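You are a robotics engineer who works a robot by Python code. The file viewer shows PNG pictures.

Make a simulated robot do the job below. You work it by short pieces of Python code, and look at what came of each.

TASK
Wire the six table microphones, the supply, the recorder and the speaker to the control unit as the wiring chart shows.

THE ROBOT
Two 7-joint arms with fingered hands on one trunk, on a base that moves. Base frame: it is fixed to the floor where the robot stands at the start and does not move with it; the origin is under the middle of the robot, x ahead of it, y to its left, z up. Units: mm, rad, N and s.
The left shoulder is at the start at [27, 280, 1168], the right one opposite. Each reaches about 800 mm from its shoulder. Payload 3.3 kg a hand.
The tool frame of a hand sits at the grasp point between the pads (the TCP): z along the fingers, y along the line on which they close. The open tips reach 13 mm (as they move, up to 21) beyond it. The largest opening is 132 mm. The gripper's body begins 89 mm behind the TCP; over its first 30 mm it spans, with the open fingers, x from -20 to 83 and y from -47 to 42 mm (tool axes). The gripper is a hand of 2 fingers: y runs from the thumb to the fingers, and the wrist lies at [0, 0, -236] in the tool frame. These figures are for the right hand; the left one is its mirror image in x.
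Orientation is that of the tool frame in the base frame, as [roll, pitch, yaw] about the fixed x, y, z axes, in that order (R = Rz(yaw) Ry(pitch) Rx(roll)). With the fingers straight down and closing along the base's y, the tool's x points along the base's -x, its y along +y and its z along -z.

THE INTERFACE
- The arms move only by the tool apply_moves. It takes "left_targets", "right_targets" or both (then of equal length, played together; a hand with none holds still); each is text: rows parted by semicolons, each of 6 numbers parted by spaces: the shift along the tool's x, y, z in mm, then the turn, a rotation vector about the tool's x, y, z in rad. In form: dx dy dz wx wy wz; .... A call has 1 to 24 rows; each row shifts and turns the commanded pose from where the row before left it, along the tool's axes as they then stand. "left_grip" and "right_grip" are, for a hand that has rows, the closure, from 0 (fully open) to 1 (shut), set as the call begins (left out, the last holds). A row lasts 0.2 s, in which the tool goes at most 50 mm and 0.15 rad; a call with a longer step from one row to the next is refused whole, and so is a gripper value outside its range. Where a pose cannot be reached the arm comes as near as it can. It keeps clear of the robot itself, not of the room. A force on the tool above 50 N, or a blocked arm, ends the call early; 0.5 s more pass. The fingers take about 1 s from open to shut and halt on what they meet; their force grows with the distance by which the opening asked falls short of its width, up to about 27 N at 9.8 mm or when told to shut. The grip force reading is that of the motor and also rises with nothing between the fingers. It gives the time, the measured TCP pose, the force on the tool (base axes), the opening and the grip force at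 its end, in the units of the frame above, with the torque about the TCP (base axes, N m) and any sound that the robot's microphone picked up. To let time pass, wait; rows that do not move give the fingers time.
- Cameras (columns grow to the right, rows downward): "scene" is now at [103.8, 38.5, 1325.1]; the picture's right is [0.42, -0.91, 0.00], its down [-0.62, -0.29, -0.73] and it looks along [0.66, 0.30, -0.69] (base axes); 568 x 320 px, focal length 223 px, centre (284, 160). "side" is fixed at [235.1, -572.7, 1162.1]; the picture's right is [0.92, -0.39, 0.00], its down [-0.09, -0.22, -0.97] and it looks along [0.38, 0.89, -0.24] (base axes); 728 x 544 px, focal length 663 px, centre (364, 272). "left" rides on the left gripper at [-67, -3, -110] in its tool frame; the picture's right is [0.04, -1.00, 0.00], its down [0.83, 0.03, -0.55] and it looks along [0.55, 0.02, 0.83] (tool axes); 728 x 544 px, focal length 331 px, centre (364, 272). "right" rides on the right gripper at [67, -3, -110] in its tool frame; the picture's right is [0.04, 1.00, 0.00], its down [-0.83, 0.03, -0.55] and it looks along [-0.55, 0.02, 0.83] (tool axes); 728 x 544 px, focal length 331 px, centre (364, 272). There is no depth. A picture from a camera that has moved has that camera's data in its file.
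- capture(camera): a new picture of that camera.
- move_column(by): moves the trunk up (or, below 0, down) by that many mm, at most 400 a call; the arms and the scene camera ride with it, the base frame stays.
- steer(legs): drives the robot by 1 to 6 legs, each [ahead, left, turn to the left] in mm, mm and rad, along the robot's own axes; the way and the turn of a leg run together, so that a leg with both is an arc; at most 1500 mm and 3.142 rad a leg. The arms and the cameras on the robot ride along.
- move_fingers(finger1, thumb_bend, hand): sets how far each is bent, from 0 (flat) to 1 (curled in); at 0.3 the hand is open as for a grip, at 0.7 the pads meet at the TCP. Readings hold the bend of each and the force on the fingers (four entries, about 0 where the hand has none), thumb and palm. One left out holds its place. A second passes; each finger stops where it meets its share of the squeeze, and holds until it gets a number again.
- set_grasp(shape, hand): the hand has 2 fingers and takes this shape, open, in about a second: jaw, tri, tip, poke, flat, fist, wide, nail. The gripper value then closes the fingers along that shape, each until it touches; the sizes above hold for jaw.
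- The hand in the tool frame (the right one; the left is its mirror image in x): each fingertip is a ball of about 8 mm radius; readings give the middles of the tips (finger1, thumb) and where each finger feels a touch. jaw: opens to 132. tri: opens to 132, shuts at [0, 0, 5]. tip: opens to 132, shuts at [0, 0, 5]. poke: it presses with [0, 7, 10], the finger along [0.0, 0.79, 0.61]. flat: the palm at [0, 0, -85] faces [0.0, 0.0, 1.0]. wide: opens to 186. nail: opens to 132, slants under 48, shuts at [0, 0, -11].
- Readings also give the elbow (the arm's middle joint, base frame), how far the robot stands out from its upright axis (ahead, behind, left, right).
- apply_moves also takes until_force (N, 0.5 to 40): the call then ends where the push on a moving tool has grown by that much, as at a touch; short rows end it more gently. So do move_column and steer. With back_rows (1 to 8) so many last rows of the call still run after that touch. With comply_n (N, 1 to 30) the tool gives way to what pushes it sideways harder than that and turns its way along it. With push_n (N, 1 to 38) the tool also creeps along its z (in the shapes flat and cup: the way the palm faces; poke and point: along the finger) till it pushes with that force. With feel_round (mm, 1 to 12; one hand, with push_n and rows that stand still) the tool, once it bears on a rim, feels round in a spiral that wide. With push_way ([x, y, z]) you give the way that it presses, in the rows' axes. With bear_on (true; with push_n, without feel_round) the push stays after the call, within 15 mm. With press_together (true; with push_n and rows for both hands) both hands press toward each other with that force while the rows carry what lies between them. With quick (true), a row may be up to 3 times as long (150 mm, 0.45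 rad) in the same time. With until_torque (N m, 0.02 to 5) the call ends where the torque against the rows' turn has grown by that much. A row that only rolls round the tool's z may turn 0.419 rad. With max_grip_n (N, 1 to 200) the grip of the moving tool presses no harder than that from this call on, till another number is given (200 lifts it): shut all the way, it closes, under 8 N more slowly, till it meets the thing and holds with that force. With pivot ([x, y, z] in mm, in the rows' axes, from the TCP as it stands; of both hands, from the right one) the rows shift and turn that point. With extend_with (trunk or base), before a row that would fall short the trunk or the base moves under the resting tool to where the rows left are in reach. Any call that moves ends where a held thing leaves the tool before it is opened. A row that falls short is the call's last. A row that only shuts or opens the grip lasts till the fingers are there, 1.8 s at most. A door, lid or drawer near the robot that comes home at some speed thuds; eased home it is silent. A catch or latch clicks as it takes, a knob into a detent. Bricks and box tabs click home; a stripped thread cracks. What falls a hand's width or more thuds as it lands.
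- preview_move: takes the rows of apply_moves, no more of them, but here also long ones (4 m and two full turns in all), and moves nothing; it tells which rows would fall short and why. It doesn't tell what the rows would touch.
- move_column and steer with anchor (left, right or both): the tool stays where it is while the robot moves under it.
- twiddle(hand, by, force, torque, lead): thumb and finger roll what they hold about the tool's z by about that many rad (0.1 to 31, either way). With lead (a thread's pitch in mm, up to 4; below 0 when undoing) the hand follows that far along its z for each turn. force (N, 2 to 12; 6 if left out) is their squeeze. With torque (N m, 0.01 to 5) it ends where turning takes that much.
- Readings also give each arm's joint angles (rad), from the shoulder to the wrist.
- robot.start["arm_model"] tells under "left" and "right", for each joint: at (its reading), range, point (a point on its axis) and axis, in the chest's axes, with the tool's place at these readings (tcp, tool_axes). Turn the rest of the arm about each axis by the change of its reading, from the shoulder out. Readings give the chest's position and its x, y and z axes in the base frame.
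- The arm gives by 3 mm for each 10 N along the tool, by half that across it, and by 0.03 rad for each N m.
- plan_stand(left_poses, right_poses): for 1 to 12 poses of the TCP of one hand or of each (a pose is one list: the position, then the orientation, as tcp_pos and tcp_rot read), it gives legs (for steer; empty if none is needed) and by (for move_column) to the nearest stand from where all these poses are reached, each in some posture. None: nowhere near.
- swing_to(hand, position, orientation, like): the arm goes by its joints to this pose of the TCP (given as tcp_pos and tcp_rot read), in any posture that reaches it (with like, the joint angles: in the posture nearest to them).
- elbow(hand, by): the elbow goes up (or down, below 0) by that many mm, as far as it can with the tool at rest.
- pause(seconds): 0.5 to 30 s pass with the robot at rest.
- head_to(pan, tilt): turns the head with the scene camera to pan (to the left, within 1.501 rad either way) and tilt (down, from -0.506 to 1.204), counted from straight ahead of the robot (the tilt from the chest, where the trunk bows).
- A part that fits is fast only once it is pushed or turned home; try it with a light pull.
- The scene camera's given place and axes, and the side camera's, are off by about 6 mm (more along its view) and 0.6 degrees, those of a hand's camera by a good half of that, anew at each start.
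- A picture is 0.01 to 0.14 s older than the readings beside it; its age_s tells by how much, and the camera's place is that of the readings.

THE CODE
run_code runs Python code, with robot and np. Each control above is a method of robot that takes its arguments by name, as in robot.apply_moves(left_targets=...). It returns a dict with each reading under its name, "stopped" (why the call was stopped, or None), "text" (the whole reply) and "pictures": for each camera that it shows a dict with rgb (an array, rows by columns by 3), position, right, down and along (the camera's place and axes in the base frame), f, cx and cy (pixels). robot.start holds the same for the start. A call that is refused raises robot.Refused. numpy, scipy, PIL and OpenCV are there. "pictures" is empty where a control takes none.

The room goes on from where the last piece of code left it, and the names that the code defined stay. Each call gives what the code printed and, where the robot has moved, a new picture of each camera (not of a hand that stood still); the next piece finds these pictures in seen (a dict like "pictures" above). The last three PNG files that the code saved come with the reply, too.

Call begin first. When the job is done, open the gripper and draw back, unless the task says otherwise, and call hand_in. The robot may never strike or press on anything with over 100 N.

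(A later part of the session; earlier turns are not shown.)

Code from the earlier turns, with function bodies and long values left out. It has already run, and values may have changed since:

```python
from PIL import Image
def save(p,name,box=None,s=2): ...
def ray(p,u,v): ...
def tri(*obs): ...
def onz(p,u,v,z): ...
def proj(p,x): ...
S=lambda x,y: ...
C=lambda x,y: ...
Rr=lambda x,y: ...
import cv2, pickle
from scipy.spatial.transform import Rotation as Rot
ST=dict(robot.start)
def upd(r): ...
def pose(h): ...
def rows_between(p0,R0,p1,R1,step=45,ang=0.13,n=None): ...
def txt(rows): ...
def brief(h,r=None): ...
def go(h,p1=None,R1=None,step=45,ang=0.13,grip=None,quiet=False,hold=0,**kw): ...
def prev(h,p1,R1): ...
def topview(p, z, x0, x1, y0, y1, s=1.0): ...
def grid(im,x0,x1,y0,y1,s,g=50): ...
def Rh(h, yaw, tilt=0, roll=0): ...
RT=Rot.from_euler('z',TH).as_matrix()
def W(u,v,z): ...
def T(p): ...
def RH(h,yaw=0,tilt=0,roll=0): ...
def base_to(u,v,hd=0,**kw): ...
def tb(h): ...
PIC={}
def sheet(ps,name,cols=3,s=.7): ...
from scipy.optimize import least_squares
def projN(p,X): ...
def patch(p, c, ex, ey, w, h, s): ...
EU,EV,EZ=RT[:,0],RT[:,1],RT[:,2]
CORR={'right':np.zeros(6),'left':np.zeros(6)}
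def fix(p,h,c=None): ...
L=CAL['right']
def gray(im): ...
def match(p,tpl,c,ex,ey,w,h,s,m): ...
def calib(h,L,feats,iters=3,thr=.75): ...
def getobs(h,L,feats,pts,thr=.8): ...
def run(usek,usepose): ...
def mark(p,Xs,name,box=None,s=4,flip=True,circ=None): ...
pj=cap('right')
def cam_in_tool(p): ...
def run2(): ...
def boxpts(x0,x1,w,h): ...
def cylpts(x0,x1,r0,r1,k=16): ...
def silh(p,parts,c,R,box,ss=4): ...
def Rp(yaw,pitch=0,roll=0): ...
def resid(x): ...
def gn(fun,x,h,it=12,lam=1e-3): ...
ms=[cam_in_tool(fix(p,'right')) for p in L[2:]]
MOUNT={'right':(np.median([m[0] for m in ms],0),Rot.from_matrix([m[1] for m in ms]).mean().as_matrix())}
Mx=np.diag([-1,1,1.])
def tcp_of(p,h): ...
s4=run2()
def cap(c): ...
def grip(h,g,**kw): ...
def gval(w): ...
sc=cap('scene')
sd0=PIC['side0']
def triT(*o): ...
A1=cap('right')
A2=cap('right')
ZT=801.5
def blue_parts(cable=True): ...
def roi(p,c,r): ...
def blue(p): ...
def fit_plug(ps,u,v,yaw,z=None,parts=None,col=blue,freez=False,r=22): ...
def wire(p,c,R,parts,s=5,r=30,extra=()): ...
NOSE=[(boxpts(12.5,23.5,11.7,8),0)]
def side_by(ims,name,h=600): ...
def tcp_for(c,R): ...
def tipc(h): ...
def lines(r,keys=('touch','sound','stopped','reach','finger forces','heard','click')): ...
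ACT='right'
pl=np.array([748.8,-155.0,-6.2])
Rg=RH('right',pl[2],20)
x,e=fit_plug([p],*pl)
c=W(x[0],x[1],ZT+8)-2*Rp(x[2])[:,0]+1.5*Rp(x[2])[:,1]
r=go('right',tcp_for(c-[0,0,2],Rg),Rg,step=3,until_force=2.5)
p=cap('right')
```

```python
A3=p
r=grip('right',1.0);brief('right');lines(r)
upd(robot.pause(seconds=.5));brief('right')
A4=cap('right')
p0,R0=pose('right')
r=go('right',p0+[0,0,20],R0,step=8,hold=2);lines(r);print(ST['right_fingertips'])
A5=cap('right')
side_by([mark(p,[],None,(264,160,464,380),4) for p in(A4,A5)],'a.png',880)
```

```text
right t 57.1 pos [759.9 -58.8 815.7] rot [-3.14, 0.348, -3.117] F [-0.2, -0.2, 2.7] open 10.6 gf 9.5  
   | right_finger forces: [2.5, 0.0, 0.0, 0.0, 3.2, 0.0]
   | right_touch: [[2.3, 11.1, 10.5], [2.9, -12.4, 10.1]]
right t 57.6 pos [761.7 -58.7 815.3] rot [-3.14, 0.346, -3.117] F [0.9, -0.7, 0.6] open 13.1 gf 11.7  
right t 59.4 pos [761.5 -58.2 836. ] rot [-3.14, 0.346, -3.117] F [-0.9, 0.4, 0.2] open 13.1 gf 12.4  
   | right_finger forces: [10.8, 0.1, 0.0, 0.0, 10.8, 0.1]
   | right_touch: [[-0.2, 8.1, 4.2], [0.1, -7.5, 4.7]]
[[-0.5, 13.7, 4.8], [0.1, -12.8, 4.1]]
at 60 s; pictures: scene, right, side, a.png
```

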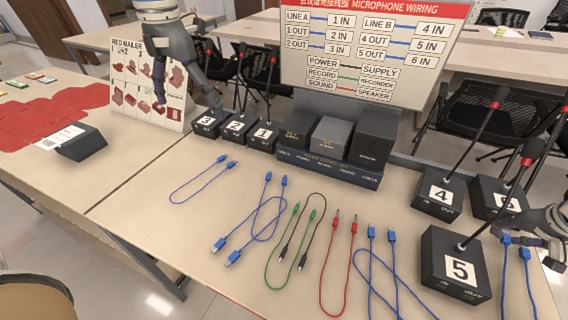

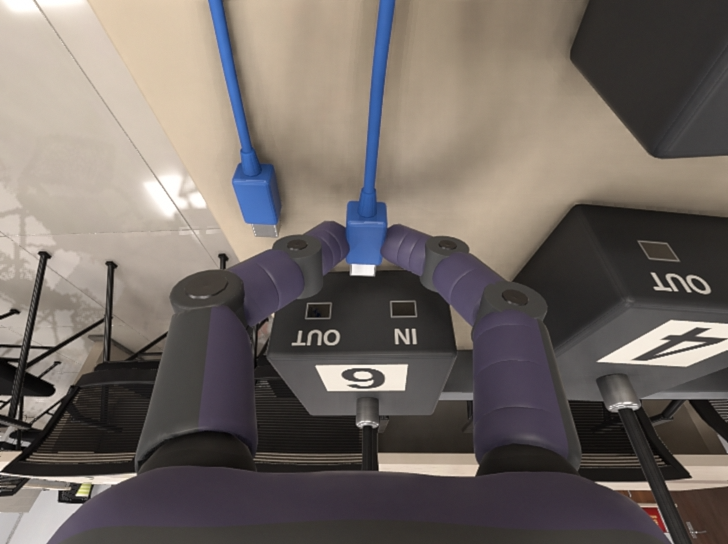

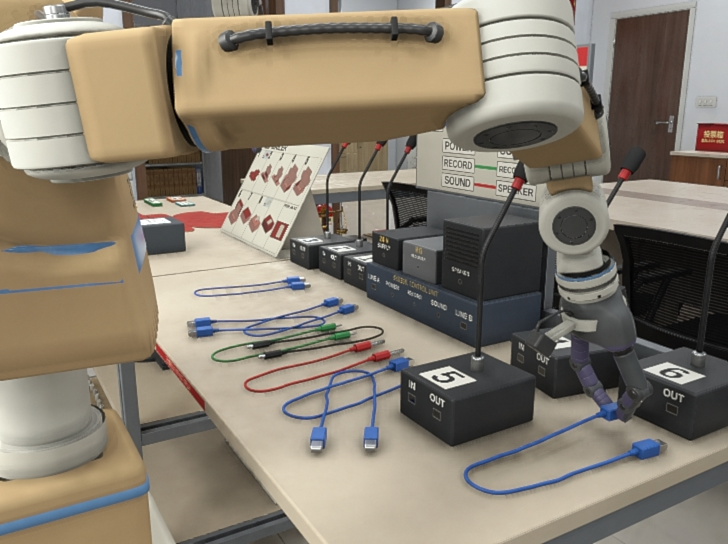

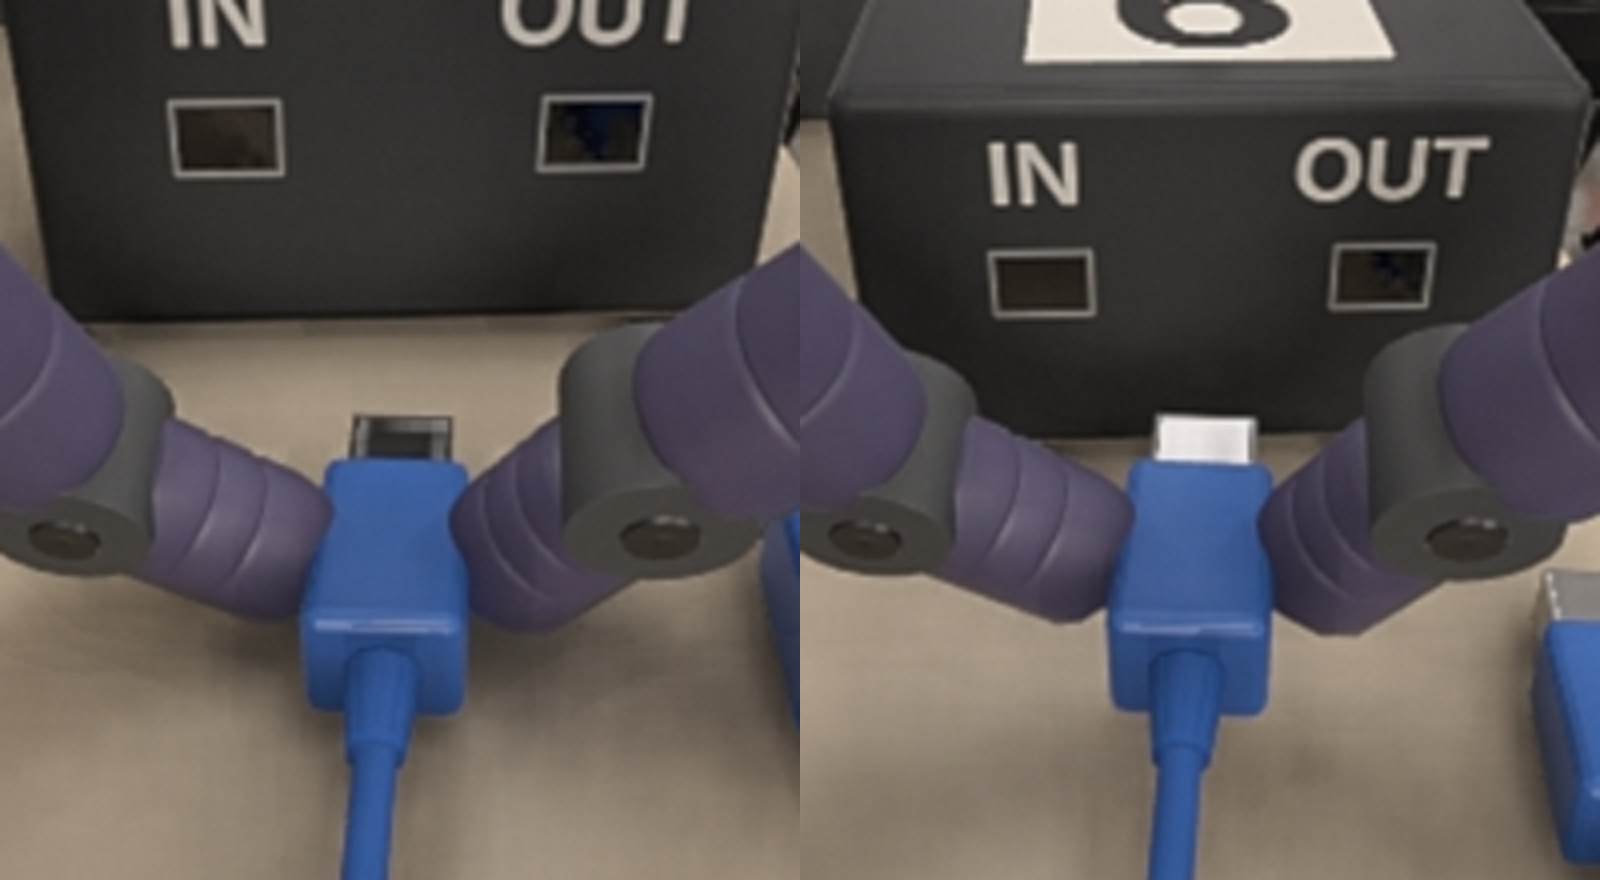

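```python
def rgbf(p): return np.asarray(p['rgb']).astype('f4')
def blue(p):
    a=rgbf(p);s=a.sum(-1)+20
    return np.clip(((a[...,1]-a[...,0])+.35*(a[...,2]-a[...,0]))/s/.22,0,1)
def purple(p):
    a=cv2.GaussianBlur(rgbf(p),(0,0),.8)
    m=((a[...,2]>a[...,1]*1.12+2)&(a[...,0]>a[...,1]*.97)&(a[...,2]>a[...,0]*1.03)).astype('uint8')
    m=cv2.morphologyEx(m,cv2.MORPH_OPEN,np.ones((4,4),'uint8'))
    return cv2.dilate(m,np.ones((5,5),'uint8'))>0
def fit_hand(p,c0,R0,parts,col,r=24,sp=(1.5,1.5,1.5),sa=(4,8,6)):
    # c0,R0: prior pose of plug in world at this picture; returns pose in the tool frame
    b=roi(p,c0,r);m=col(p)[b[1]:b[3],b[0]:b[2]];w=(~purple(p))[b[1]:b[3],b[0]:b[2]].astype('f4')
    sig=np.r_[sp,sa]
    def P_(x): return c0+R0@x[:3],R0@Rot.from_rotvec(np.radians(x[3:])).as_matrix()
    x=np.zeros(6)
    for sg in(3,1):
        def f(x):
            c,R=P_(x)
            return np.r_[cv2.GaussianBlur((silh(p,parts,c,R,b)-m)*w,(0,0),sg).ravel(),x/sig*.5]
        x,e=gn(f,x,[.3,.3,.3,1.5,1.5,1.5])
    c,R=P_(x);t,Rt=p['tcp']
    return Rt.T@(c-t),Rt.T@R,x.round(1),round(e,3)
def inworld(tR,G): return tR[0]+tR[1]@G[0],tR[1]@G[1]
def ypr(R):
    a=Rot.from_matrix(RT.T@R).as_euler('xyz',degrees=True);return np.array([a[2],-a[1],a[0]]).round(1)
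# rim model
def ring_img(p,c,R,b,shape,ss=4):
    if shape[0]=='rect': o=boxpts(0,0,shape[1]+1.6,shape[2]+1.6);i=boxpts(0,0,shape[1],shape[2])
    else: o=cylpts(0,0,shape[1]+.8,shape[1]+.8,24);i=cylpts(0,0,shape[1],shape[1],24)
    so=silh(p,[(o,255)],c,R,b,ss);si=silh(p,[(i,255)],c,R,b,ss)
    return so-si,si
RECT=('rect',12.2,8.6)
def fit_rim(p,c,yaw,shape=RECT,search=7,wmask=None):
    # returns the pixel of the rim's centre and a score
    R=Rp(yaw);g=gray(np.asarray(p['rgb']).astype('uint8'))
    b=roi(p,c,9 if shape[0]=='rect' else shape[1]+3);ring,_=ring_img(p,c,R,b,shape);ring=cv2.GaussianBlur(ring,(0,0),.7)
    k=int(search*p['f']/((c-p['position'])@p['along']))
    gp=cv2.copyMakeBorder(g,k,k,k,k,cv2.BORDER_REPLICATE)[b[1]:b[3]+2*k,b[0]:b[2]+2*k]
    res=cv2.matchTemplate(np.minimum(gp,np.median(gp)+70).astype('f4'),ring,cv2.TM_CCOEFF_NORMED)
    res[[0,-1]]=-1;res[:,[0,-1]]=-1
    _,sc,_,(x,y)=cv2.minMaxLoc(res)
    dx=.5*(res[y,x-1]-res[y,x+1])/(res[y,x-1]-2*res[y,x]+res[y,x+1]);dy=.5*(res[y-1,x]-res[y+1,x])/(res[y-1,x]-2*res[y,x]+res[y+1,x])
    return proj(p,c)+[x+dx-k,y+dy-k],round(sc,2)
def fit_face(ps,c,yaw,offs,shape=RECT,zprior=(827.5,1.0),thr=.5,verbose=True):
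    # c: guess (world) of the socket; offs: lateral offsets (to the left) of the sockets used, relative to it
    x=np.r_[T(c),yaw]
    for it in range(2):
        ob=[]
        for p in ps:
            for o in offs:
                X=W(*x[:3])+Rp(x[3])[:,1]*o;q=proj(p,X)
                if not(15<q[0]<713 and 15<q[1]<450): continue
                uv,sc=fit_rim(p,X,x[3],shape,7 if it==0 else 3)
                if sc>thr: ob.append((p,o,uv,sc))
        def f(y):
            out=[(y[2]-zprior[0])/zprior[1],(y[3]-yaw)/6]
            for k,p in enumerate(ps):
                d=y[4+3*k:7+3*k];out+=list(d/.7)
                for pp,o,uv,sc in ob:
                    if pp is p: out+=list((proj(p,W(*y[:3])+d+Rp(y[3])[:,1]*o)-uv)/.2)
            return np.array(out)
        s=least_squares(f,np.r_[x,np.zeros(3*len(ps))]);x=s.x[:4]
    if verbose: print('face',x.round(1),'n',[o[3] for o in ob],'chi',round(float(np.sqrt((s.fun**2).mean())),2),'last d',T(s.x[-3:]).round(1))
    return W(*x[:3]),x[3],s.x[-3:]
for p in (A1,A2,A3,A4,A5): fit_face([p],W(807,-136,827.5),0,[0,-47],zprior=(827.5,10))
S6,y6,d=fit_face([A1,A2,A3,A4,A5],W(807,-136,827.5),0,[0,-47],zprior=(827.5,10))
x,e=fit_plug([A3],749.5,-155,-7);print(x,e)
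t,Rt=A3['tcp'];G0=(Rt.T@(W(x[0],x[1],x[3])-t),Rt.T@Rp(x[2]))
print(G0[0].round(1))
G=fit_hand(A5,*inworld(A5['tcp'],G0),blue_parts(),blue);print(G[0].round(1),G[2:],ypr(inworld(A5['tcp'],G)[1]))
side_by([wire(A5,*inworld(A5['tcp'],G),blue_parts()+NOSE,r=40,extra=[S6+d])],'a.png',800)
```

```text
face [ 8.049e+02 -1.365e+02  8.340e+02 -3.000e-01] n [0.95, 0.93] chi 0.22 last d [0. 0. 0.]
face [ 8.061e+02 -1.374e+02  8.313e+02 -2.000e-01] n [0.94, 0.93] chi 0.13 last d [0. 0. 0.]
face [ 8.072e+02 -1.357e+02  8.319e+02 -1.000e-01] n [0.94, 0.89] chi 0.15 last d [-0. -0.  0.]
face [ 805.6 -137.2  832.1   -0. ] n [0.93, 0.89] chi 0.15 last d [0. 0. 0.]
face [ 8.064e+02 -1.356e+02  8.310e+02  1.000e-01] n [0.95, 0.85] chi 0.12 last d [-0.  0.  0.]
face [ 8.062e+02 -1.365e+02  8.320e+02 -1.000e-01] n [0.87, 0.84, 0.9, 0.88, 0.9, 0.85, 0.89, 0.86, 0.85, 0.82] chi 0.65 last d [ 0.   0.8 -0.8]
[ 750.39 -153.96   -6.98  807.5 ] 0.115
[ 1.4 -0.5  8.7]
[ 0.5 -0.3  9.7] (array([ 1.2,  0.2, -0.6, -0.9, -3.8, -0.7]), 0.081) [-7.1  3.6 -0.9]
at 60 s; pictures: a.png
```

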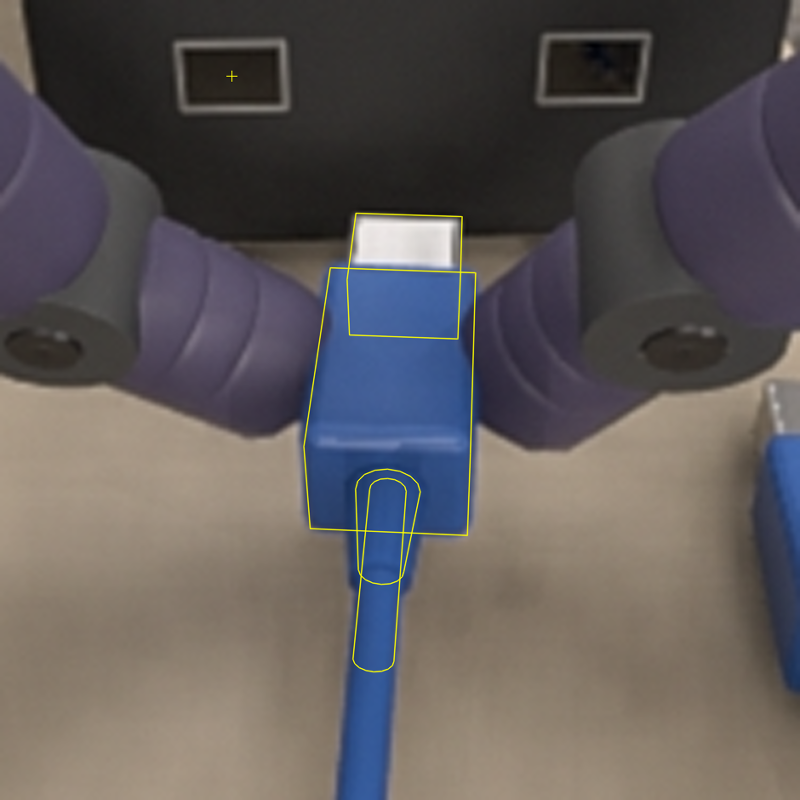

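```python
def rbox(x0,x1,w,h,ch=1.0):
    return np.vstack([boxpts(x0,x1,w-2*ch,h-2*ch),boxpts(x0+ch,x1-ch,w,h-2*ch),boxpts(x0+ch,x1-ch,w-2*ch,h)])
def bp(d): return [(rbox(-d[0]/2,d[0]/2,d[1],d[2],d[7]),255),(cylpts(-d[0]/2-d[3],-d[0]/2,d[4],d[5]),255),(cylpts(-d[0]/2-d[3]-6,-d[0]/2,d[6],d[6]),255)]
ZT=802.0
vs=[(A2,[749,-155,-6.5]),(A3,[750,-154,-7])]+[(fix(L[i],'right'),[504,-31,-123.5]) for i in(1,3,5,8,9)]
xs=[fit_plug([p],*g)[0][:3] for p,g in vs]
bx=[roi(p,W(x[0],x[1],808),21) for (p,_),x in zip(vs,xs)]
Bm=[blue(p)[b[1]:b[3],b[0]:b[2]] for (p,_),b in zip(vs,bx)]
def f(y):
    parts=bp(y[:8]);out=[]
    for k,((p,_),b,m) in enumerate(zip(vs,bx,Bm)):
        q=y[8+4*k:12+4*k]
        out.append(cv2.GaussianBlur(silh(p,parts,W(q[0],q[1],q[3]),Rp(q[2]),b)-m,(0,0),.8).ravel());out.append([(q[3]-808)*.5])
    return np.concatenate(out)
y,e=gn(f,np.r_[25,15,12,9,2.2,3.2,1.75,.8,np.concatenate([[*x,808] for x in xs])],np.r_[.3,.3,.3,.5,.2,.2,.2,.2,np.tile([.3,.3,1,.3],len(vs))],it=15)
print(y[:8].round(2),e);print(y[8:].reshape(-1,4).round(1))
BD=y[:8].copy()
def blue_parts(): return bp(BD)
x,e=fit_plug([A3],749.5,-155,-7);print(x,e)
t,Rt=A3['tcp'];G0=(Rt.T@(W(x[0],x[1],x[3])-t),Rt.T@Rp(x[2]))
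for p in(A3,A4,A5):
    G=fit_hand(p,*inworld(p['tcp'],G0),blue_parts(),blue);print(G[0].round(1),G[2:],ypr(inworld(p['tcp'],G)[1]))
side_by([wire(A5,*inworld(A5['tcp'],G),blue_parts()+NOSE,r=40,extra=[S6+d])],'a.png',800)
```

```text
[21.87 13.5  11.6  19.01  0.43  4.17  1.27 -0.05] 0.10788498778859298
[[ 743.9 -155.5   -6.3  812.2]
 [ 742.9 -153.3   -6.9  814.6]
 [ 503.5  -30.7 -123.   807.8]
 [ 510.7  -20.9 -124.   804.4]
 [ 506.   -29.4 -122.6  804.7]
 [ 502.8  -31.3 -123.4  810.4]
 [ 506.2  -29.9 -122.8  805.8]]
[ 749.22 -153.84   -7.01  808.  ] 0.17
[ 5.8 -0.7 -0.1] (array([-6. , -0.3,  6.2,  0.2, -1.9, -0. ]), 0.064) [-7.   1.9  0.2]
[ 4.1 -0.1  2.3] (array([-3.5,  0.4,  4.6, -5.6, -8.5, -1.5]), 0.067) [-7.6  8.4 -5.6]
[ 3.6 -0.5  3.7] (array([-2.6,  0. ,  3.5, -4.1, -5.5, -1. ]), 0.075) [-7.2  5.4 -4.1]
at 60 s; pictures: a.png
```

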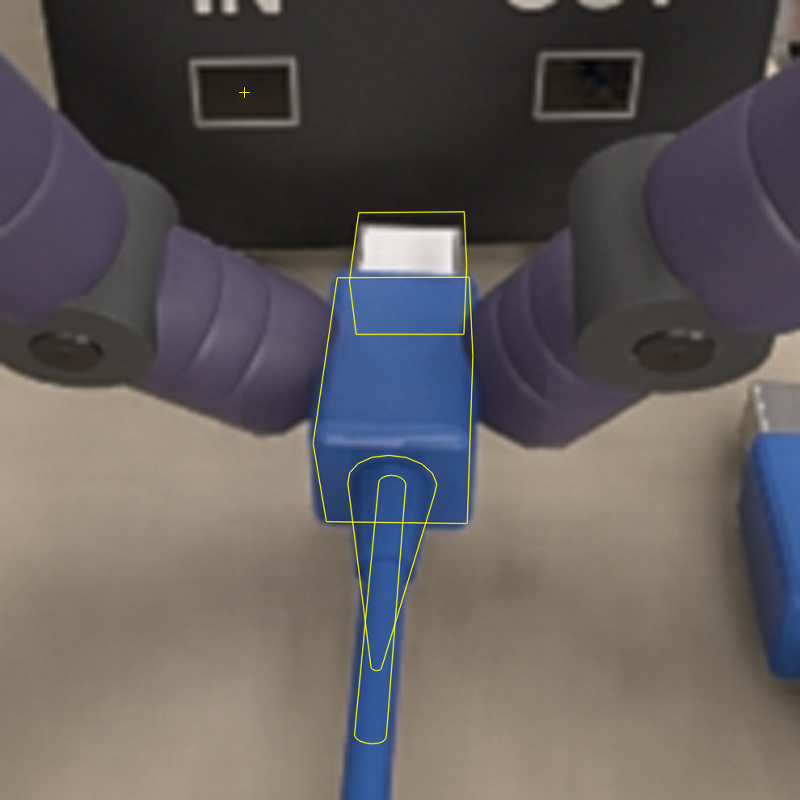

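```python
def blue(p):
    a=rgbf(p);s=a.sum(-1)+20
    sc=((a[...,1]-a[...,0])+.35*(a[...,2]-a[...,0]))/s
    return np.clip((sc+.03)/.2,0,1)
BD=[25,15,12,9,2.2,3.1,1.75,.8]
def blue_parts(): return [(rbox(-12.5,12.5,15,12,.8),255),(cylpts(-21.3,-12.5,2.3,3.1),255)]
def wmask(p,parts,c,R,b,grow=5):
    s=silh(p,parts,c,R,b);k=max(2,int(grow*p['f']/((c-p['position'])@p['along'])))
    w=cv2.dilate((s>.3).astype('uint8'),cv2.getStructuringElement(cv2.MORPH_ELLIPSE,(2*k+1,2*k+1)))>0
    xe=min(pp[:,0].min() for pp,_ in parts)
    cab=silh(p,[(cylpts(xe-25,xe+1,6,2.6),255)],c,R,b)>.3
    body=silh(p,parts[:1],c,R,b)>.3
    return (w&(~cab|body)&~purple(p)[b[1]:b[3],b[0]:b[2]]).astype('f4')
def fit6(p,c0,R0,parts,col,sig,r=30,wide=True):
    sig=np.array(sig,float);free=np.where(sig>0)[0];x=np.zeros(6)
    def P_(x): return c0+R0@x[:3],R0@Rot.from_rotvec(np.radians(x[3:])).as_matrix()
    for sg,grow in(((5,12),) if wide else ())+((2,5),(.8,3)):
        c,R=P_(x);b=roi(p,c,r);m=col(p)[b[1]:b[3],b[0]:b[2]];w=wmask(p,parts,c,R,b,grow)
        def f(y):
            z=np.zeros(6);z[free]=y;c,R=P_(z)
            return np.r_[cv2.GaussianBlur((silh(p,parts,c,R,b)-m)*w,(0,0),sg).ravel(),y/sig[free]*.5]
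        x[free],e=gn(f,x[free],np.array([.3,.3,.3,1.5,1.5,1.5])[free])
    return (*P_(x),x.round(1),round(e,3))
def fit_plug(ps,u,v,yaw,z=None,parts=None,col=None):
    c,R,x,e=fit6(ps[0],W(u,v,ZT+6 if z is None else z),Rp(yaw),parts or blue_parts(),col or blue,[30,30,0,0,0,40])
    return np.r_[T(c)[:2],ypr(R)[0],T(c)[2]].round(2),e
def fit_hand(p,c0,R0,parts,col,sig=(1.5,1.5,1.5,4,8,6)):
    c,R,x,e=fit6(p,c0,R0,parts,col,sig,wide=False);t,Rt=p['tcp']
    return Rt.T@(c-t),Rt.T@R,x,e
x,e=fit_plug([A3],749.5,-155,-7);print(x,e)
t,Rt=A3['tcp'];G0=(Rt.T@(W(x[0],x[1],x[3])-t),Rt.T@Rp(x[2]));print(G0[0].round(1))
for p in(A3,A4,A5):
    G=fit_hand(p,*inworld(p['tcp'],G0),blue_parts(),blue);print(G[0].round(1),G[2:],ypr(inworld(p['tcp'],G)[1]))
b=roi(A5,inworld(A5['tcp'],G)[0],40)
side_by([wire(A5,*inworld(A5['tcp'],G),blue_parts()+NOSE,r=40,extra=[S6+d]),np.repeat((blue(A5)[b[1]:b[3],b[0]:b[2]]*255).astype('uint8')[::-1,::-1,None],3,2)],'a.png',800)
```

```text
[ 749.97 -153.9    -7.    808.  ] 0.054
[ 1.6 -0.5  8.1]
[ 2.9 -0.6  5.7] (array([-2. , -0.1,  1.8,  0.1, -5.3,  0.1]), 0.034) [-6.9  5.3  0.1]
[ 2.4 -0.1  5.2] (array([-1.7,  0.4,  2.5, -3.3, -6.5, -1.1]), 0.034) [-7.4  6.3 -3.3]
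[ 2.1 -0.3  6.2] (array([-1.1,  0.2,  1.6, -0.8, -3.6, -0.1]), 0.027) [-6.5  3.4 -0.9]
at 60 s; pictures: a.png
```

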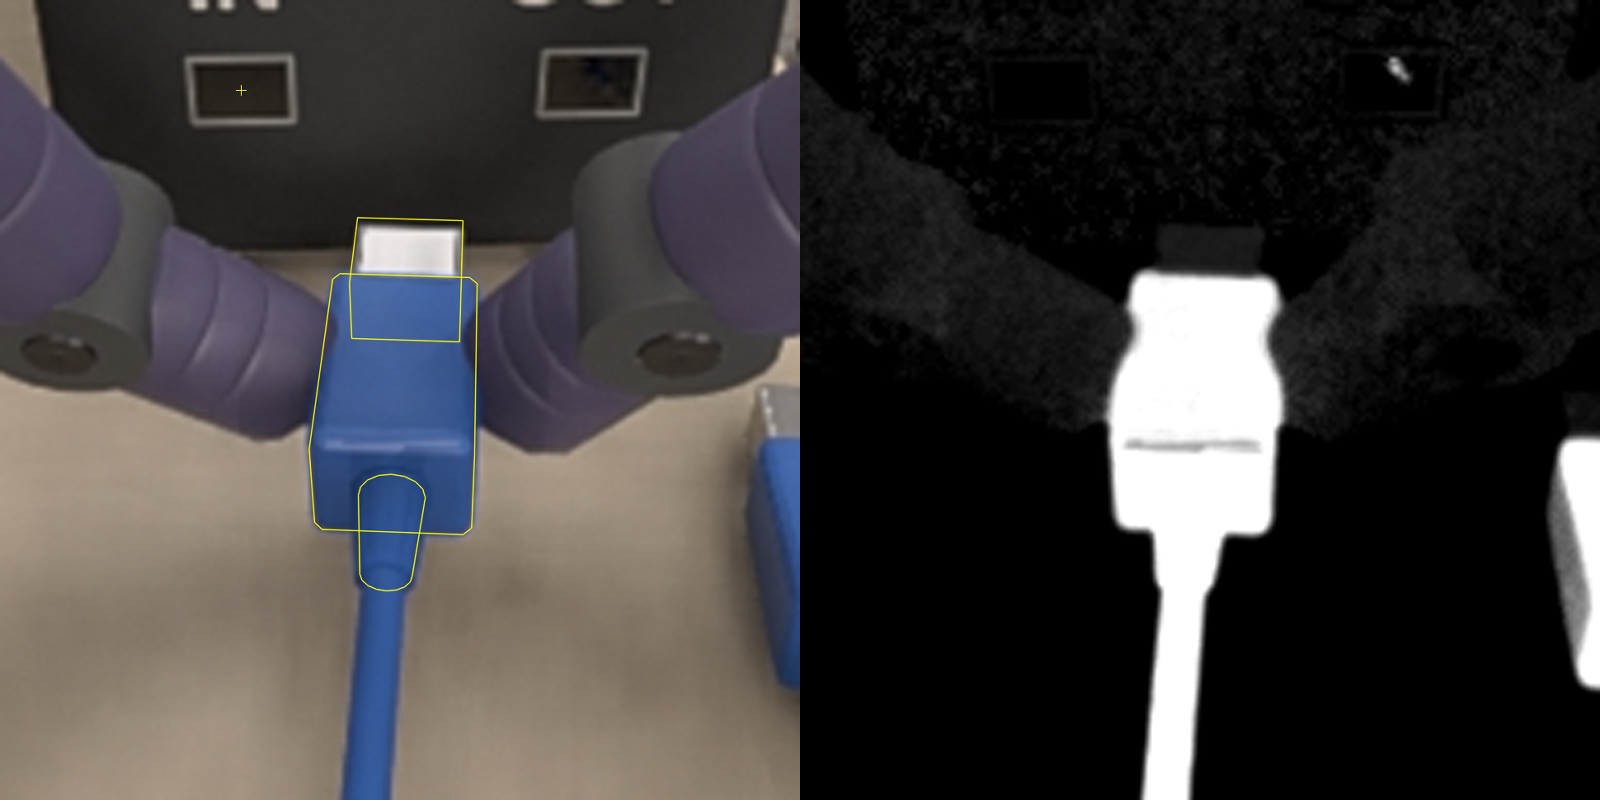

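```python
def bp(d): return [(rbox(-d[0]/2,d[0]/2,d[1],d[2],.8),255),(cylpts(-d[0]/2-d[3],-d[0]/2,d[4],d[5]),255)]
b=roi(A3,W(750,-154,808),30);m=blue(A3)[b[1]:b[3],b[0]:b[2]];w=wmask(A3,blue_parts(),W(749.97,-153.9,808),Rp(-7),b,3)
def f(y): return np.r_[cv2.GaussianBlur((silh(A3,bp(y[:6]),W(y[6],y[7],808),Rp(y[8]),b)-m)*w,(0,0),.8).ravel(),(y[:4]-[25.5,15.5,12.5,9])*.7]
y,e=gn(f,[25,15,12,9,2.3,3.1,750,-153.9,-7],[.3,.3,.3,.4,.2,.2,.3,.3,1]);print(y.round(2),e)
BD=y[:6].copy()
def blue_parts(): return bp(BD)
x,e=fit_plug([A3],749.5,-155,-7);print(x,e)
t,Rt=A3['tcp'];G0=(Rt.T@(W(x[0],x[1],x[3])-t),Rt.T@Rp(x[2]));print(G0[0].round(1))
for p in(A3,A4,A5):
    G=fit_hand(p,*inworld(p['tcp'],G0),blue_parts(),blue,(1,1,1,3,6,6));print(G[0].round(1),G[2:],ypr(inworld(p['tcp'],G)[1]))
def tcp_for_plug(G,tipx,X,Rw):
    # tool pose that puts the plug's point (tipx,0,0) at X with plug axes Rw
    R=Rw@G[1].T
    return X-R@(G[0]+G[1]@np.array([tipx,0,0])),R
TIPX=25.5
G=(G[0],G0[1])
ax=Rp(y6)[:,0]
go('right',*tcp_for_plug(G,TIPX,S6-7*ax,Rp(y6)),step=10,hold=2)
A6=cap('right')
S,ys,d=fit_face([A2,A3,A4,A5,A6],S6,0,[0,-47],zprior=(832,1))
c,R=inworld(A6['tcp'],G);print('tip-socket',(Rp(ys).T@(c+R[:,0]*TIPX-(S+d))).round(1),ypr(R))
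side_by([wire(A6,c,R,blue_parts()+NOSE,r=40,extra=[S+d])],'a.png',800)
```

```text
[  25.69   15.23   13.03    9.05    2.73    4.57  750.11 -153.93   -6.76] 0.025391761755953913
[ 750.1  -153.92   -6.8   808.  ] 0.025
[ 1.5 -0.5  8.2]
[ 1.5 -0.5  8.2] (array([ 0. ,  0. , -0. ,  0.3,  0. ,  0.1]), 0.025) [-6.7 -0.   0.3]
[ 1.1 -0.   7.4] (array([ 0.1,  0.5,  0.8, -2.8, -0.9, -1.4]), 0.027) [-7.7  0.7 -2.8]
[ 0.8 -0.3  8.5] (array([ 0.8,  0.2, -0.1, -0.6,  1.5, -0.2]), 0.021) [-6.5 -1.7 -0.6]
right t 61.1 pos [781.4 -38.  840. ] rot [3.136, 0.352, -3.018] F [0.2, 0.0, -0.1] open 13.1 gf 11.9  
face [ 8.064e+02 -1.365e+02  8.316e+02 -1.000e-01] n [0.87, 0.87, 0.89, 0.87, 0.89, 0.84, 0.9, 0.84] chi 0.54 last d [0. 0. 0.]
tip-socket [-7.2 -1.4 -0.3] [-0.5  0.3  0.4]
at 61 s; pictures: scene, right, side, a.png
```

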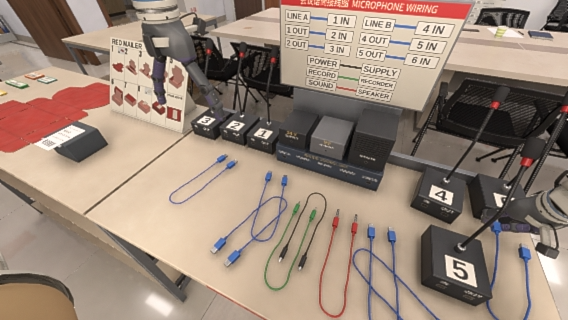

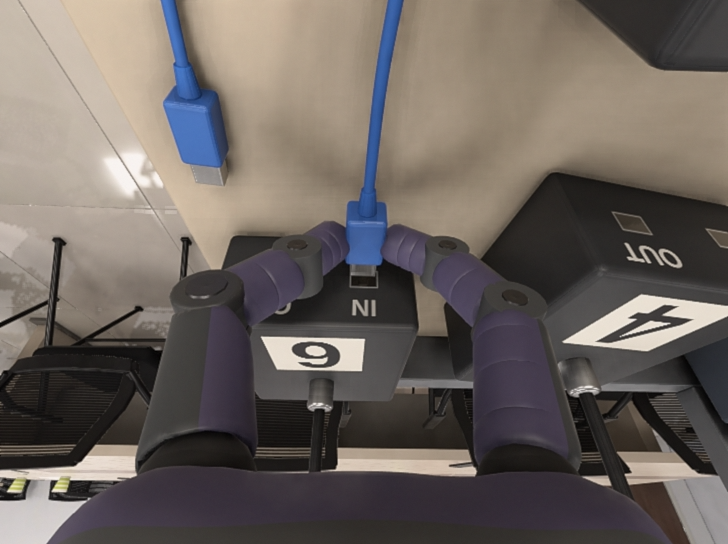

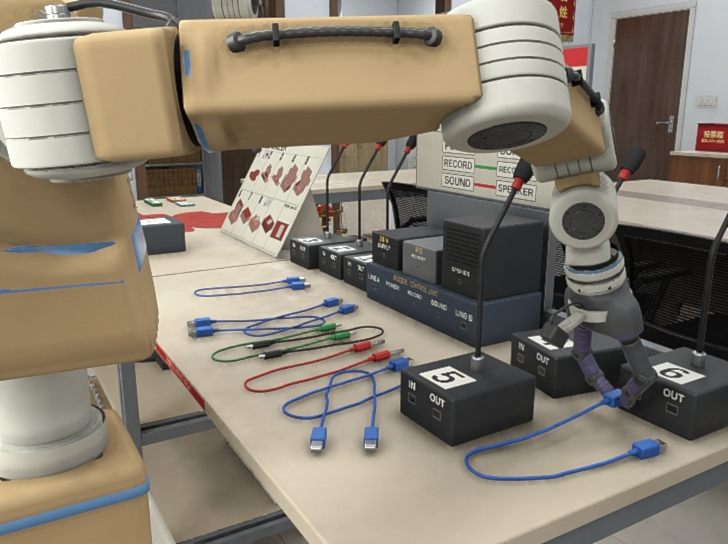

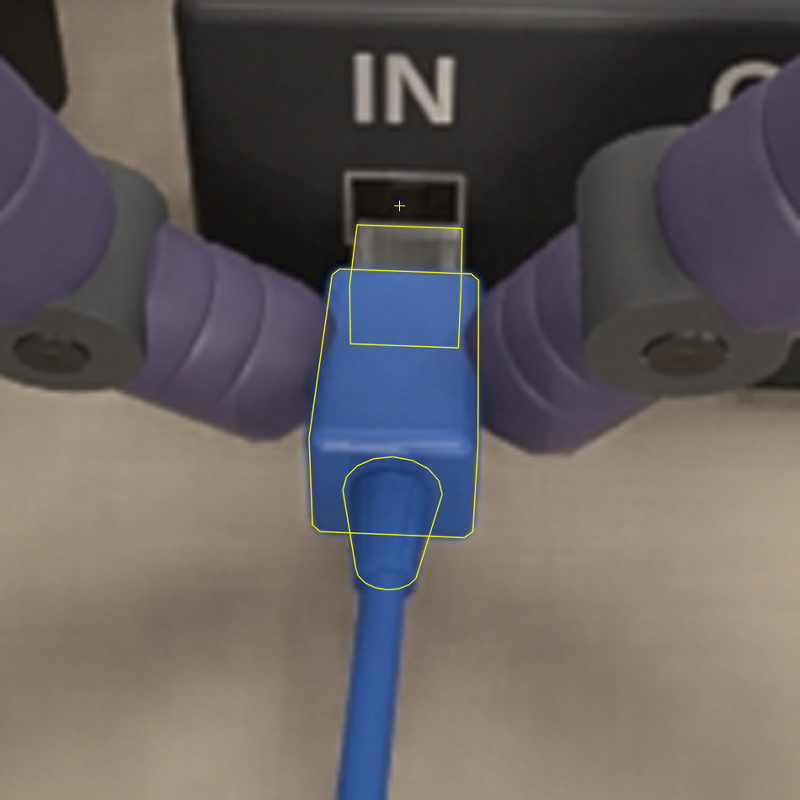

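```python
def socket_in(p,S,ys,ref,Sref,w=30,z0=3.5,z1=24):
    # socket centre as seen in picture p (depth as S), by matching the label above it with picture ref
    R=Rp(ys);o=np.array([0,0,(z0+z1)/2]);h=z1-z0
    tpl=gray(patch(ref,Sref+o,-R[:,1],-EZ,w,h,5))
    X,sc=match(p,tpl,S+o,-R[:,1],-EZ,w,h,5,5)
    return (X-o if X is not None else None),round(sc,2)
def ref_of(p,S,ys,shape=RECT):
    uv,sc=fit_rim(p,S,ys,shape,4);o,d=ray(p,*uv);n=Rp(ys)[:,0]
    return o+d*((S-o)@n)/(d@n)
Sref=ref_of(A5,S,ys)
def err(p,G,tipx,S,ys,ref,Sref,**k):
    X,sc=socket_in(p,S,ys,ref,Sref,**k);c,R=inworld(p['tcp'],G)
    return Rp(ys).T@(c+R[:,0]*tipx-X),sc,X
def rel(h,dw,n=1,hold=0,**kw):
    R=pose(h)[1];rows=[np.r_[R.T@np.array(dw,float)/n,0,0,0]]*n+[np.zeros(6)]*hold
    return upd(robot.apply_moves(**{h+'_targets':txt(rows)},**kw))
def extra(r):
    return [l for l in r['text'].split('\n') if not(l.split(':')[0] in r or 'joints allow' in l)]
e,sc,X=err(A6,G,TIPX,S,ys,A5,Sref);print(e.round(1),sc)
Rs=Rp(ys)
rel('right',Rs@np.array([4,-e[1],-e[2]]),2,2)
p=cap('right');e,sc,X=err(p,G,TIPX,S,ys,A5,Sref);print(e.round(1),sc)
ims=[wire(p,*inworld(p['tcp'],G),blue_parts()+NOSE,r=30,extra=[X])]
rel('right',Rs@np.array([1.5,-e[1],-e[2]]),1,2)
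for k in range(8):
    r=rel('right',Rs@np.array([1.5,0,0]),1,3)
    p=cap('right');e,sc,X=err(p,G,TIPX,S,ys,A5,Sref)
    F=Rs.T@np.array(ST['right_contact_force'])
    print(k,e.round(1),sc,'F',F.round(1),extra(r))
    if np.linalg.norm(F)>6: break
ims.append(wire(p,*inworld(p['tcp'],G),blue_parts()+NOSE,r=30,extra=[X]))
side_by(ims,'a.png',750)
```

```text
[-7.2 -0.9  0.2] 0.98
[-2.8  0.3  0.4] 0.97
0 [ 0.5 -0.2 -1.5] 0.97 F [-0.5 -0.7 -0.2] []
1 [ 0.4 -0.5 -0.6] 0.97 F [ 0.4  0.1 -1. ] []
2 [ 2.1 -0.1 -1.2] 0.97 F [-0.3  0.4  0.6] []
3 [3.  0.4 0.2] 0.94 F [-0.1 -0.5 -0.5] []
4 [ 5.4  0.7 -1. ] 0.93 F [ 0.  -0.4  0.3] []
5 [ 6.5  0.4 -0.5] 0.95 F [-1.3 -0.2 -1. ] []
6 [ 6.8 -0.4 -0.6] 0.95 F [-1.3  0.1 -0.5] []
7 [ 7.7  0.1 -0.7] 0.94 F [-3.9 -0.5 -0.9] []
at 71 s; pictures: scene, right, side, a.png
```

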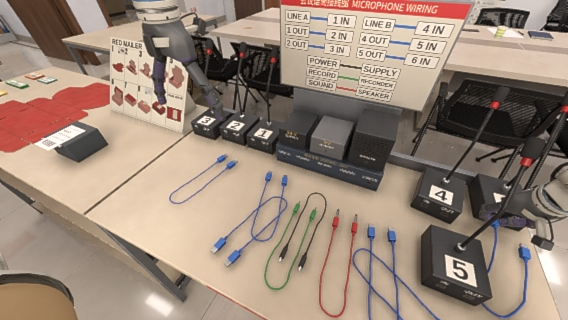

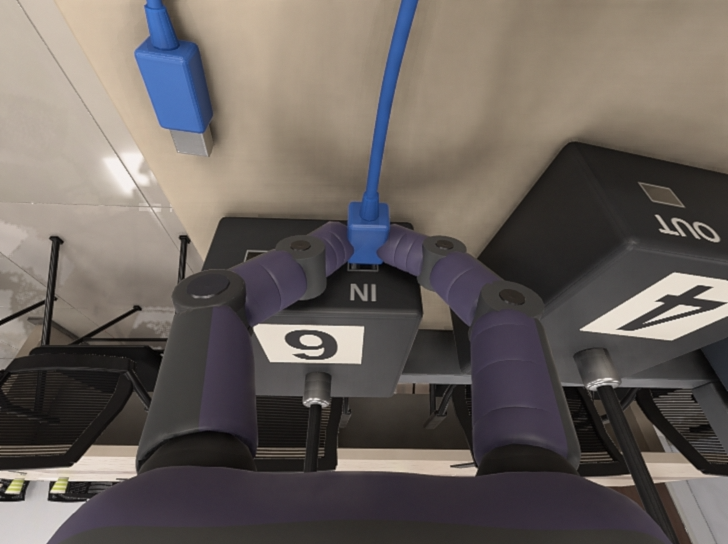

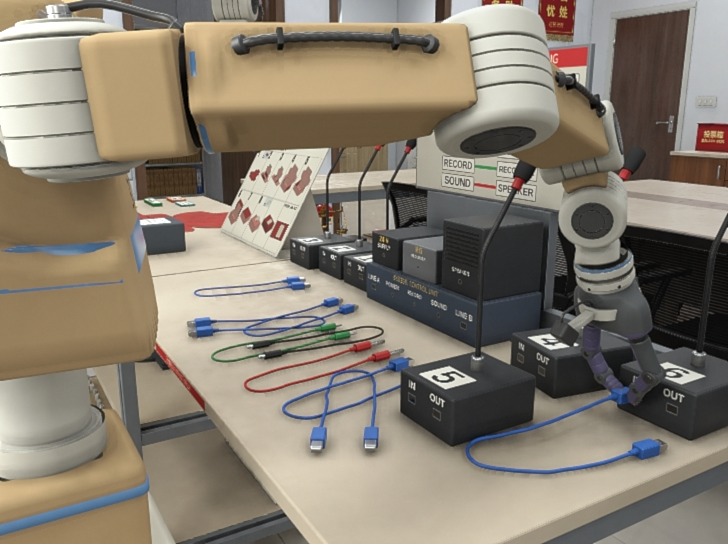

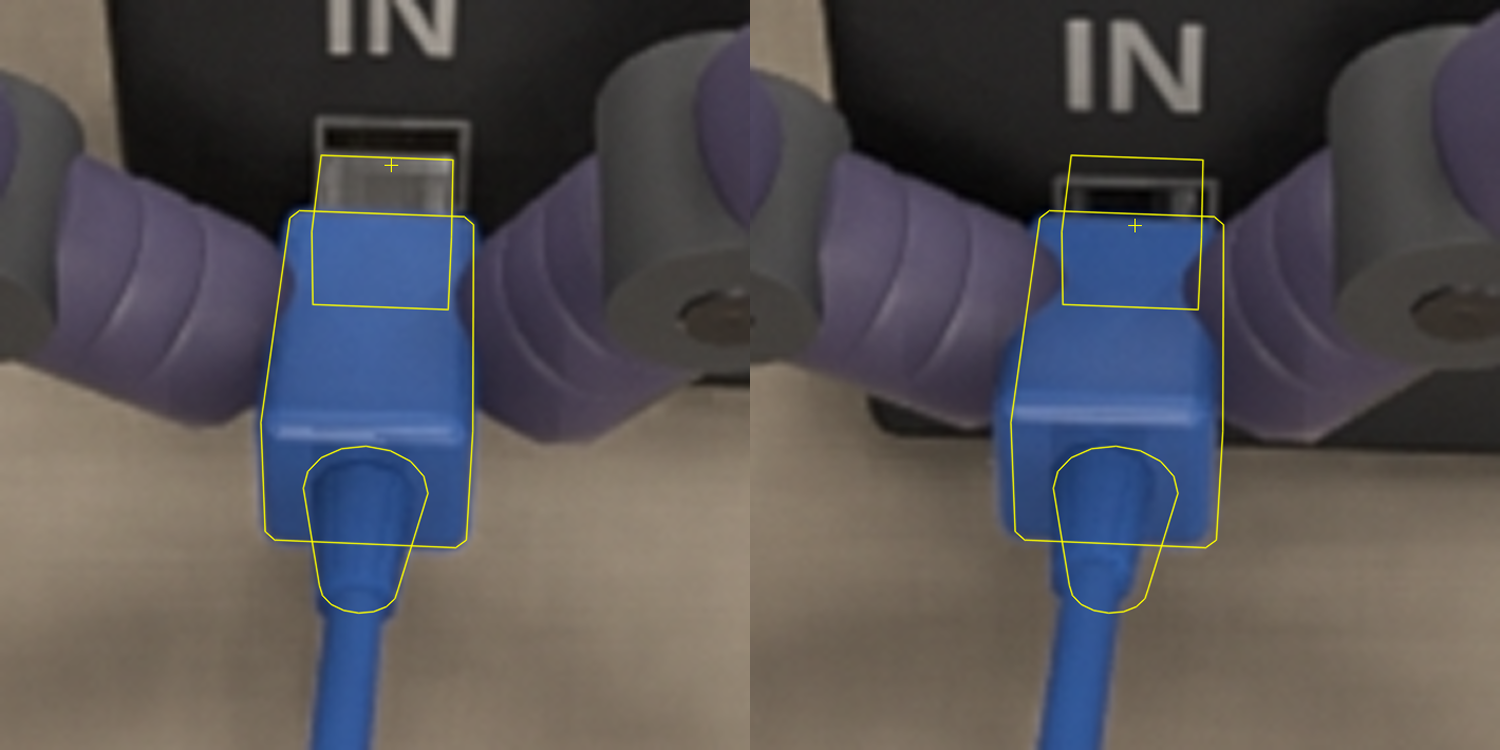

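```python
G2=fit_hand(p,*inworld(p['tcp'],G),blue_parts(),blue,(2,1.5,1.5,4,15,8));c,R=inworld(p['tcp'],G2)
print(G2[0].round(1),G2[2:],ypr(R),err(p,G2,TIPX,S,ys,A5,Sref)[0].round(1))
r=upd(robot.pause(seconds=1));print(r['text'])
sd=cap('side')
side_by([wire(p,c,R,blue_parts()+NOSE,r=30,extra=[X]),mark(sd,[],None,(585,365,665,425),10,flip=False)],'a.png',700)
```

```text
[1.3 0.3 6.8] (array([-1.1,  0.5,  1.5, -2.3,  2. , -1.6]), 0.025) [-2.1 -1.7 -1.9] [ 6.6 -0.1 -0.1]
time_s: 71.8
left_tcp_pos: [504.7, 616.6, 1096.5]
left_tcp_rot: [-3.14, -0.003, -3.013]
left_contact_force: [-0.4, -0.3, 0.3]
left_mean force: [0.19, 0.13, 0.07]
left_moment: [0.03, 0.02, 0.0]
left_opening: 131.8
left_gripper_force: 0.0
left_shape: jaw
left_bend: [0.3, 0.3]
left_finger forces: [0.0, 0.1, 0.0, 0.1, 0.1, 0.0]
left_fingertips: [[0.3, 74.2, 4.9], [0.4, -74.9, 5.0]]
left_joint angles: [2.662, 0.56, -2.464, 1.545, -1.457, 0.833, -2.51]
left_elbow: [282.7, 634.7, 1376.1]
right_tcp_pos: [797.3, -35.5, 839.4]
right_tcp_rot: [3.136, 0.353, -3.019]
right_contact_force: [-3.8, -0.6, 0.9]
right_mean force: [-3.33, -0.9, 0.16]
right_moment: [0.0, 0.03, -0.03]
right_opening: 12.4
right_gripper_force: 27.1
right_shape: jaw
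right_bend: [0.68, 0.67]
right_finger forces: [23.0, 0.1, 0.0, 0.0, 23.6, 0.0]
right_fingertips: [[-0.1, 11.6, 4.3], [0.6, -11.1, 3.0]]
right_touch: [[-0.5, 9.1, 4.2], [0.2, -7.7, 2.4]]
right_joint angles: [1.693, 0.435, -2.009, 1.019, -0.974, 0.065, 0.668]
right_elbow: [516.5, -142.8, 1179.2]
trunk travel left (down, up): [-448.0, 313.0]
robot x, y, heading: [168.8, 202.2, 0.129]
stands out: [608.0, 296.0, 496.0, 453.0]
chest position: [180.1, 196.9, 1165.7]
chest axes: [[0.9909, 0.1289, -0.0379], [-0.129, 0.9916, -0.0002], [0.0375, 0.0051, 0.9993]]
head pan, tilt: [0.429, 0.754]
at 72 s; pictures: scene, side, a.png
```

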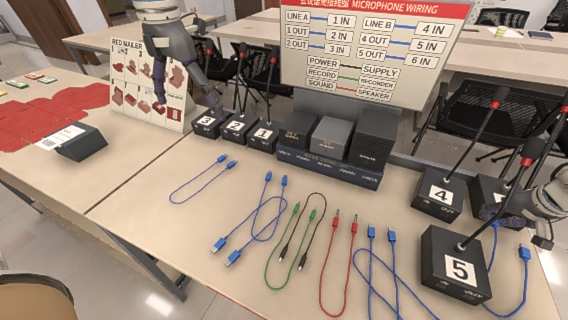

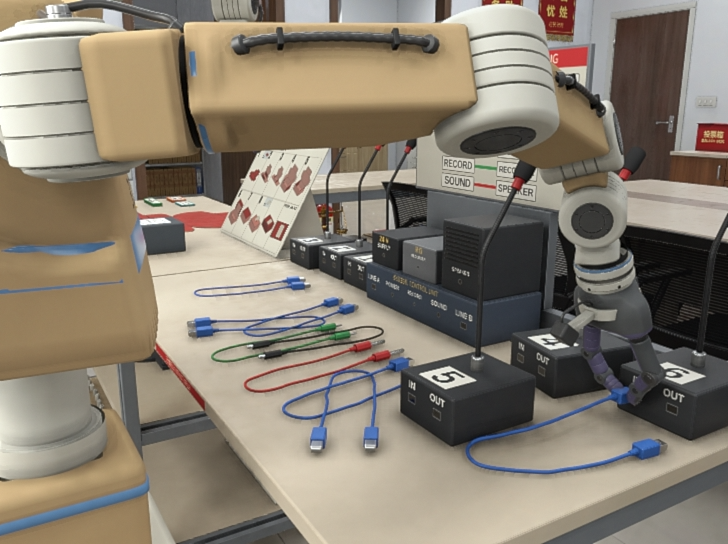

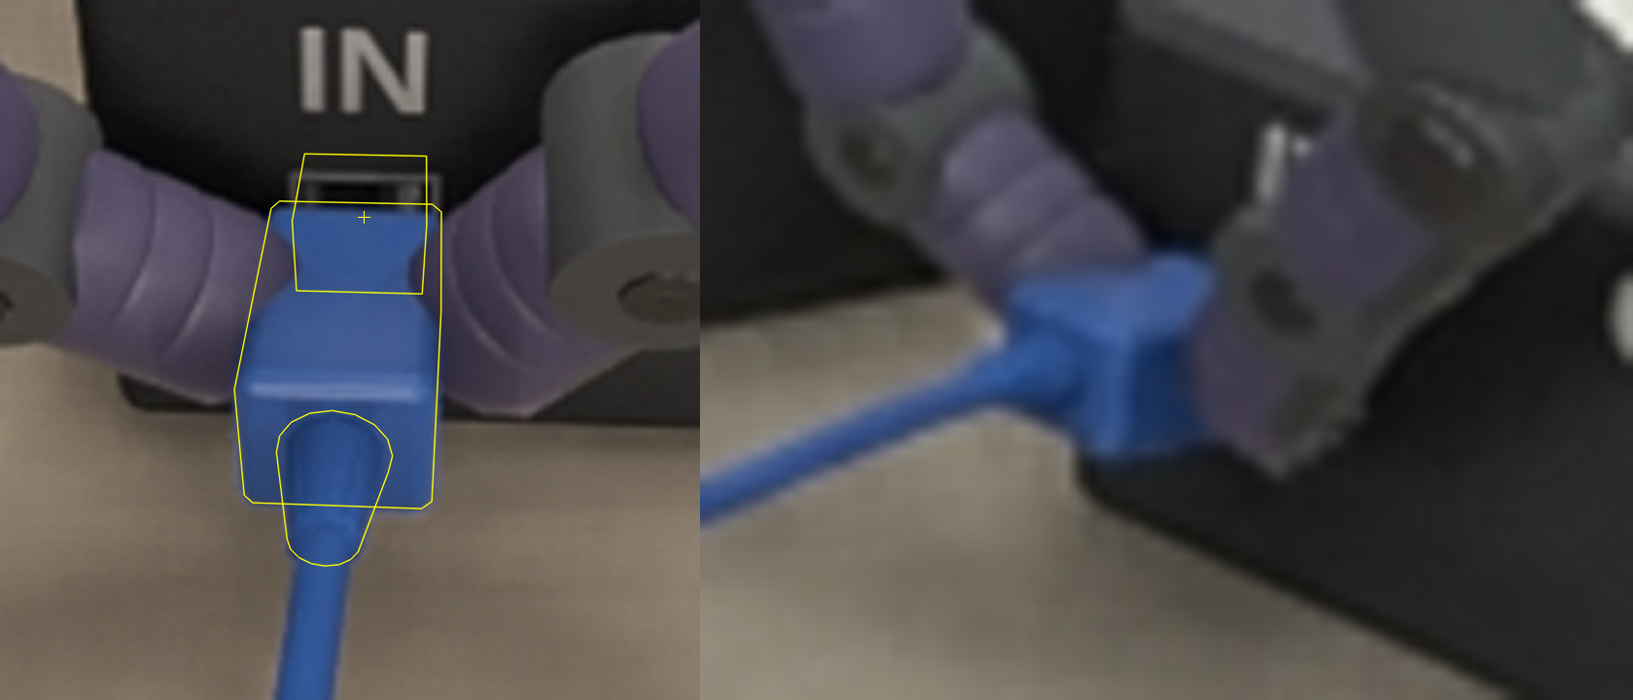

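```python
def meanF(h): 
    return np.array(ST.get(h+'_mean force',ST[h+'_contact_force']),float)
def upd(r):
    for k in [k for k in ST if 'mean force' in k or 'touch' in k]: del ST[k]
    for k,v in r.items():
        if k!='pictures': ST[k]=v
    return r
keys0=set(r.keys())
for k in range(12):
    r=rel('right',Rs@np.array([1.0,0,0]),1,3)
    p=cap('right');e,sc,X=err(p,G2,TIPX,S,ys,A5,Sref)
    F=Rs.T@meanF('right')
    print(k,e.round(1),sc,'F',F.round(1),ST['right_opening'],extra(r),{k:r[k] for k in set(r)-keys0})
    if np.linalg.norm(F)>14: break
G3=fit_hand(p,*inworld(p['tcp'],G2),blue_parts(),blue,(2,1.5,1.5,4,15,8));c,R=inworld(p['tcp'],G3)
print(G3[0].round(1),G3[2:],ypr(R),err(p,G3,TIPX,S,ys,A5,Sref)[0].round(1))
sd=cap('side')
side_by([wire(p,c,R,blue_parts()+NOSE,r=30,extra=[X]),mark(sd,[],None,(585,365,665,425),10,flip=False)],'a.png',700)
```

```text
0 [ 6.8 -0.2  0.1] 0.93 F [-4.7 -0.5 -0.3] 12.4 [] {"right joints allow a turn about the tool's z of": [6.283, -4.014]}
1 [ 8.3  0.  -0.8] 0.93 F [-4.9 -1.3  0.2] 12.4 [] {"right joints allow a turn about the tool's z of": [6.283, -4.014]}
2 [ 8.4  0.  -0.6] 0.92 F [-4.6 -0.9 -0.1] 12.4 [] {"right joints allow a turn about the tool's z of": [6.283, -4.014]}
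3 [10.2 -0.1 -1.4] 0.92 F [-5.1 -0.9 -0.6] 12.4 [] {"right joints allow a turn about the tool's z of": [6.283, -4.014]}
4 [10.4 -0.3 -1.4] 0.91 F [-5.9  0.4 -0.9] 12.4 [] {"right joints allow a turn about the tool's z of": [6.283, -4.014]}
5 [10.4 -0.3 -1.4] 0.91 F [-8.2  0.2 -0.4] 12.4 [] {"right joints allow a turn about the tool's z of": [6.283, -4.014]}
6 [10.7 -0.2 -1.6] 0.91 F [-10.1   0.5   0.1] 12.4 [] {"right joints allow a turn about the tool's z of": [6.283, -4.014]}
7 [12.4 -0.1 -2.5] 0.9 F [-11.8  -1.    0.5] 12.4 [] {"right joints allow a turn about the tool's z of": [6.283, -4.014]}
8 [12.4 -0.1 -2.3] 0.89 F [-11.1  -0.5  -0.4] 12.4 [] {"right joints allow a turn about the tool's z of": [6.283, -4.014]}
9 [12.6 -0.  -2.3] 0.89 F [-12.8  -1.   -0.9] 12.4 [] {"right joints allow a turn about the tool's z of": [6.283, -4.014]}
10 [14.1 -0.2 -2.6] 0.86 F [-13.4  -0.5  -0.5] 12.4 [] {"right joints allow a turn about the tool's z of": [6.283, -4.014]}
11 [15.8 -0.2 -2.6] 0.85 F [-12.7  -0.9  -1.2] 12.4 [] {"right joints allow a turn about the tool's z of": [6.283, -4.014]}
[2.7 0.1 5.2] (array([-1.9, -0.3,  0.9, -0.3, -1.7, -0.7]), 0.025) [-2.8 -0.5 -2.3] [13.9 -0.7 -0.8]
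at 83 s; pictures: scene, right, side, a.png
```

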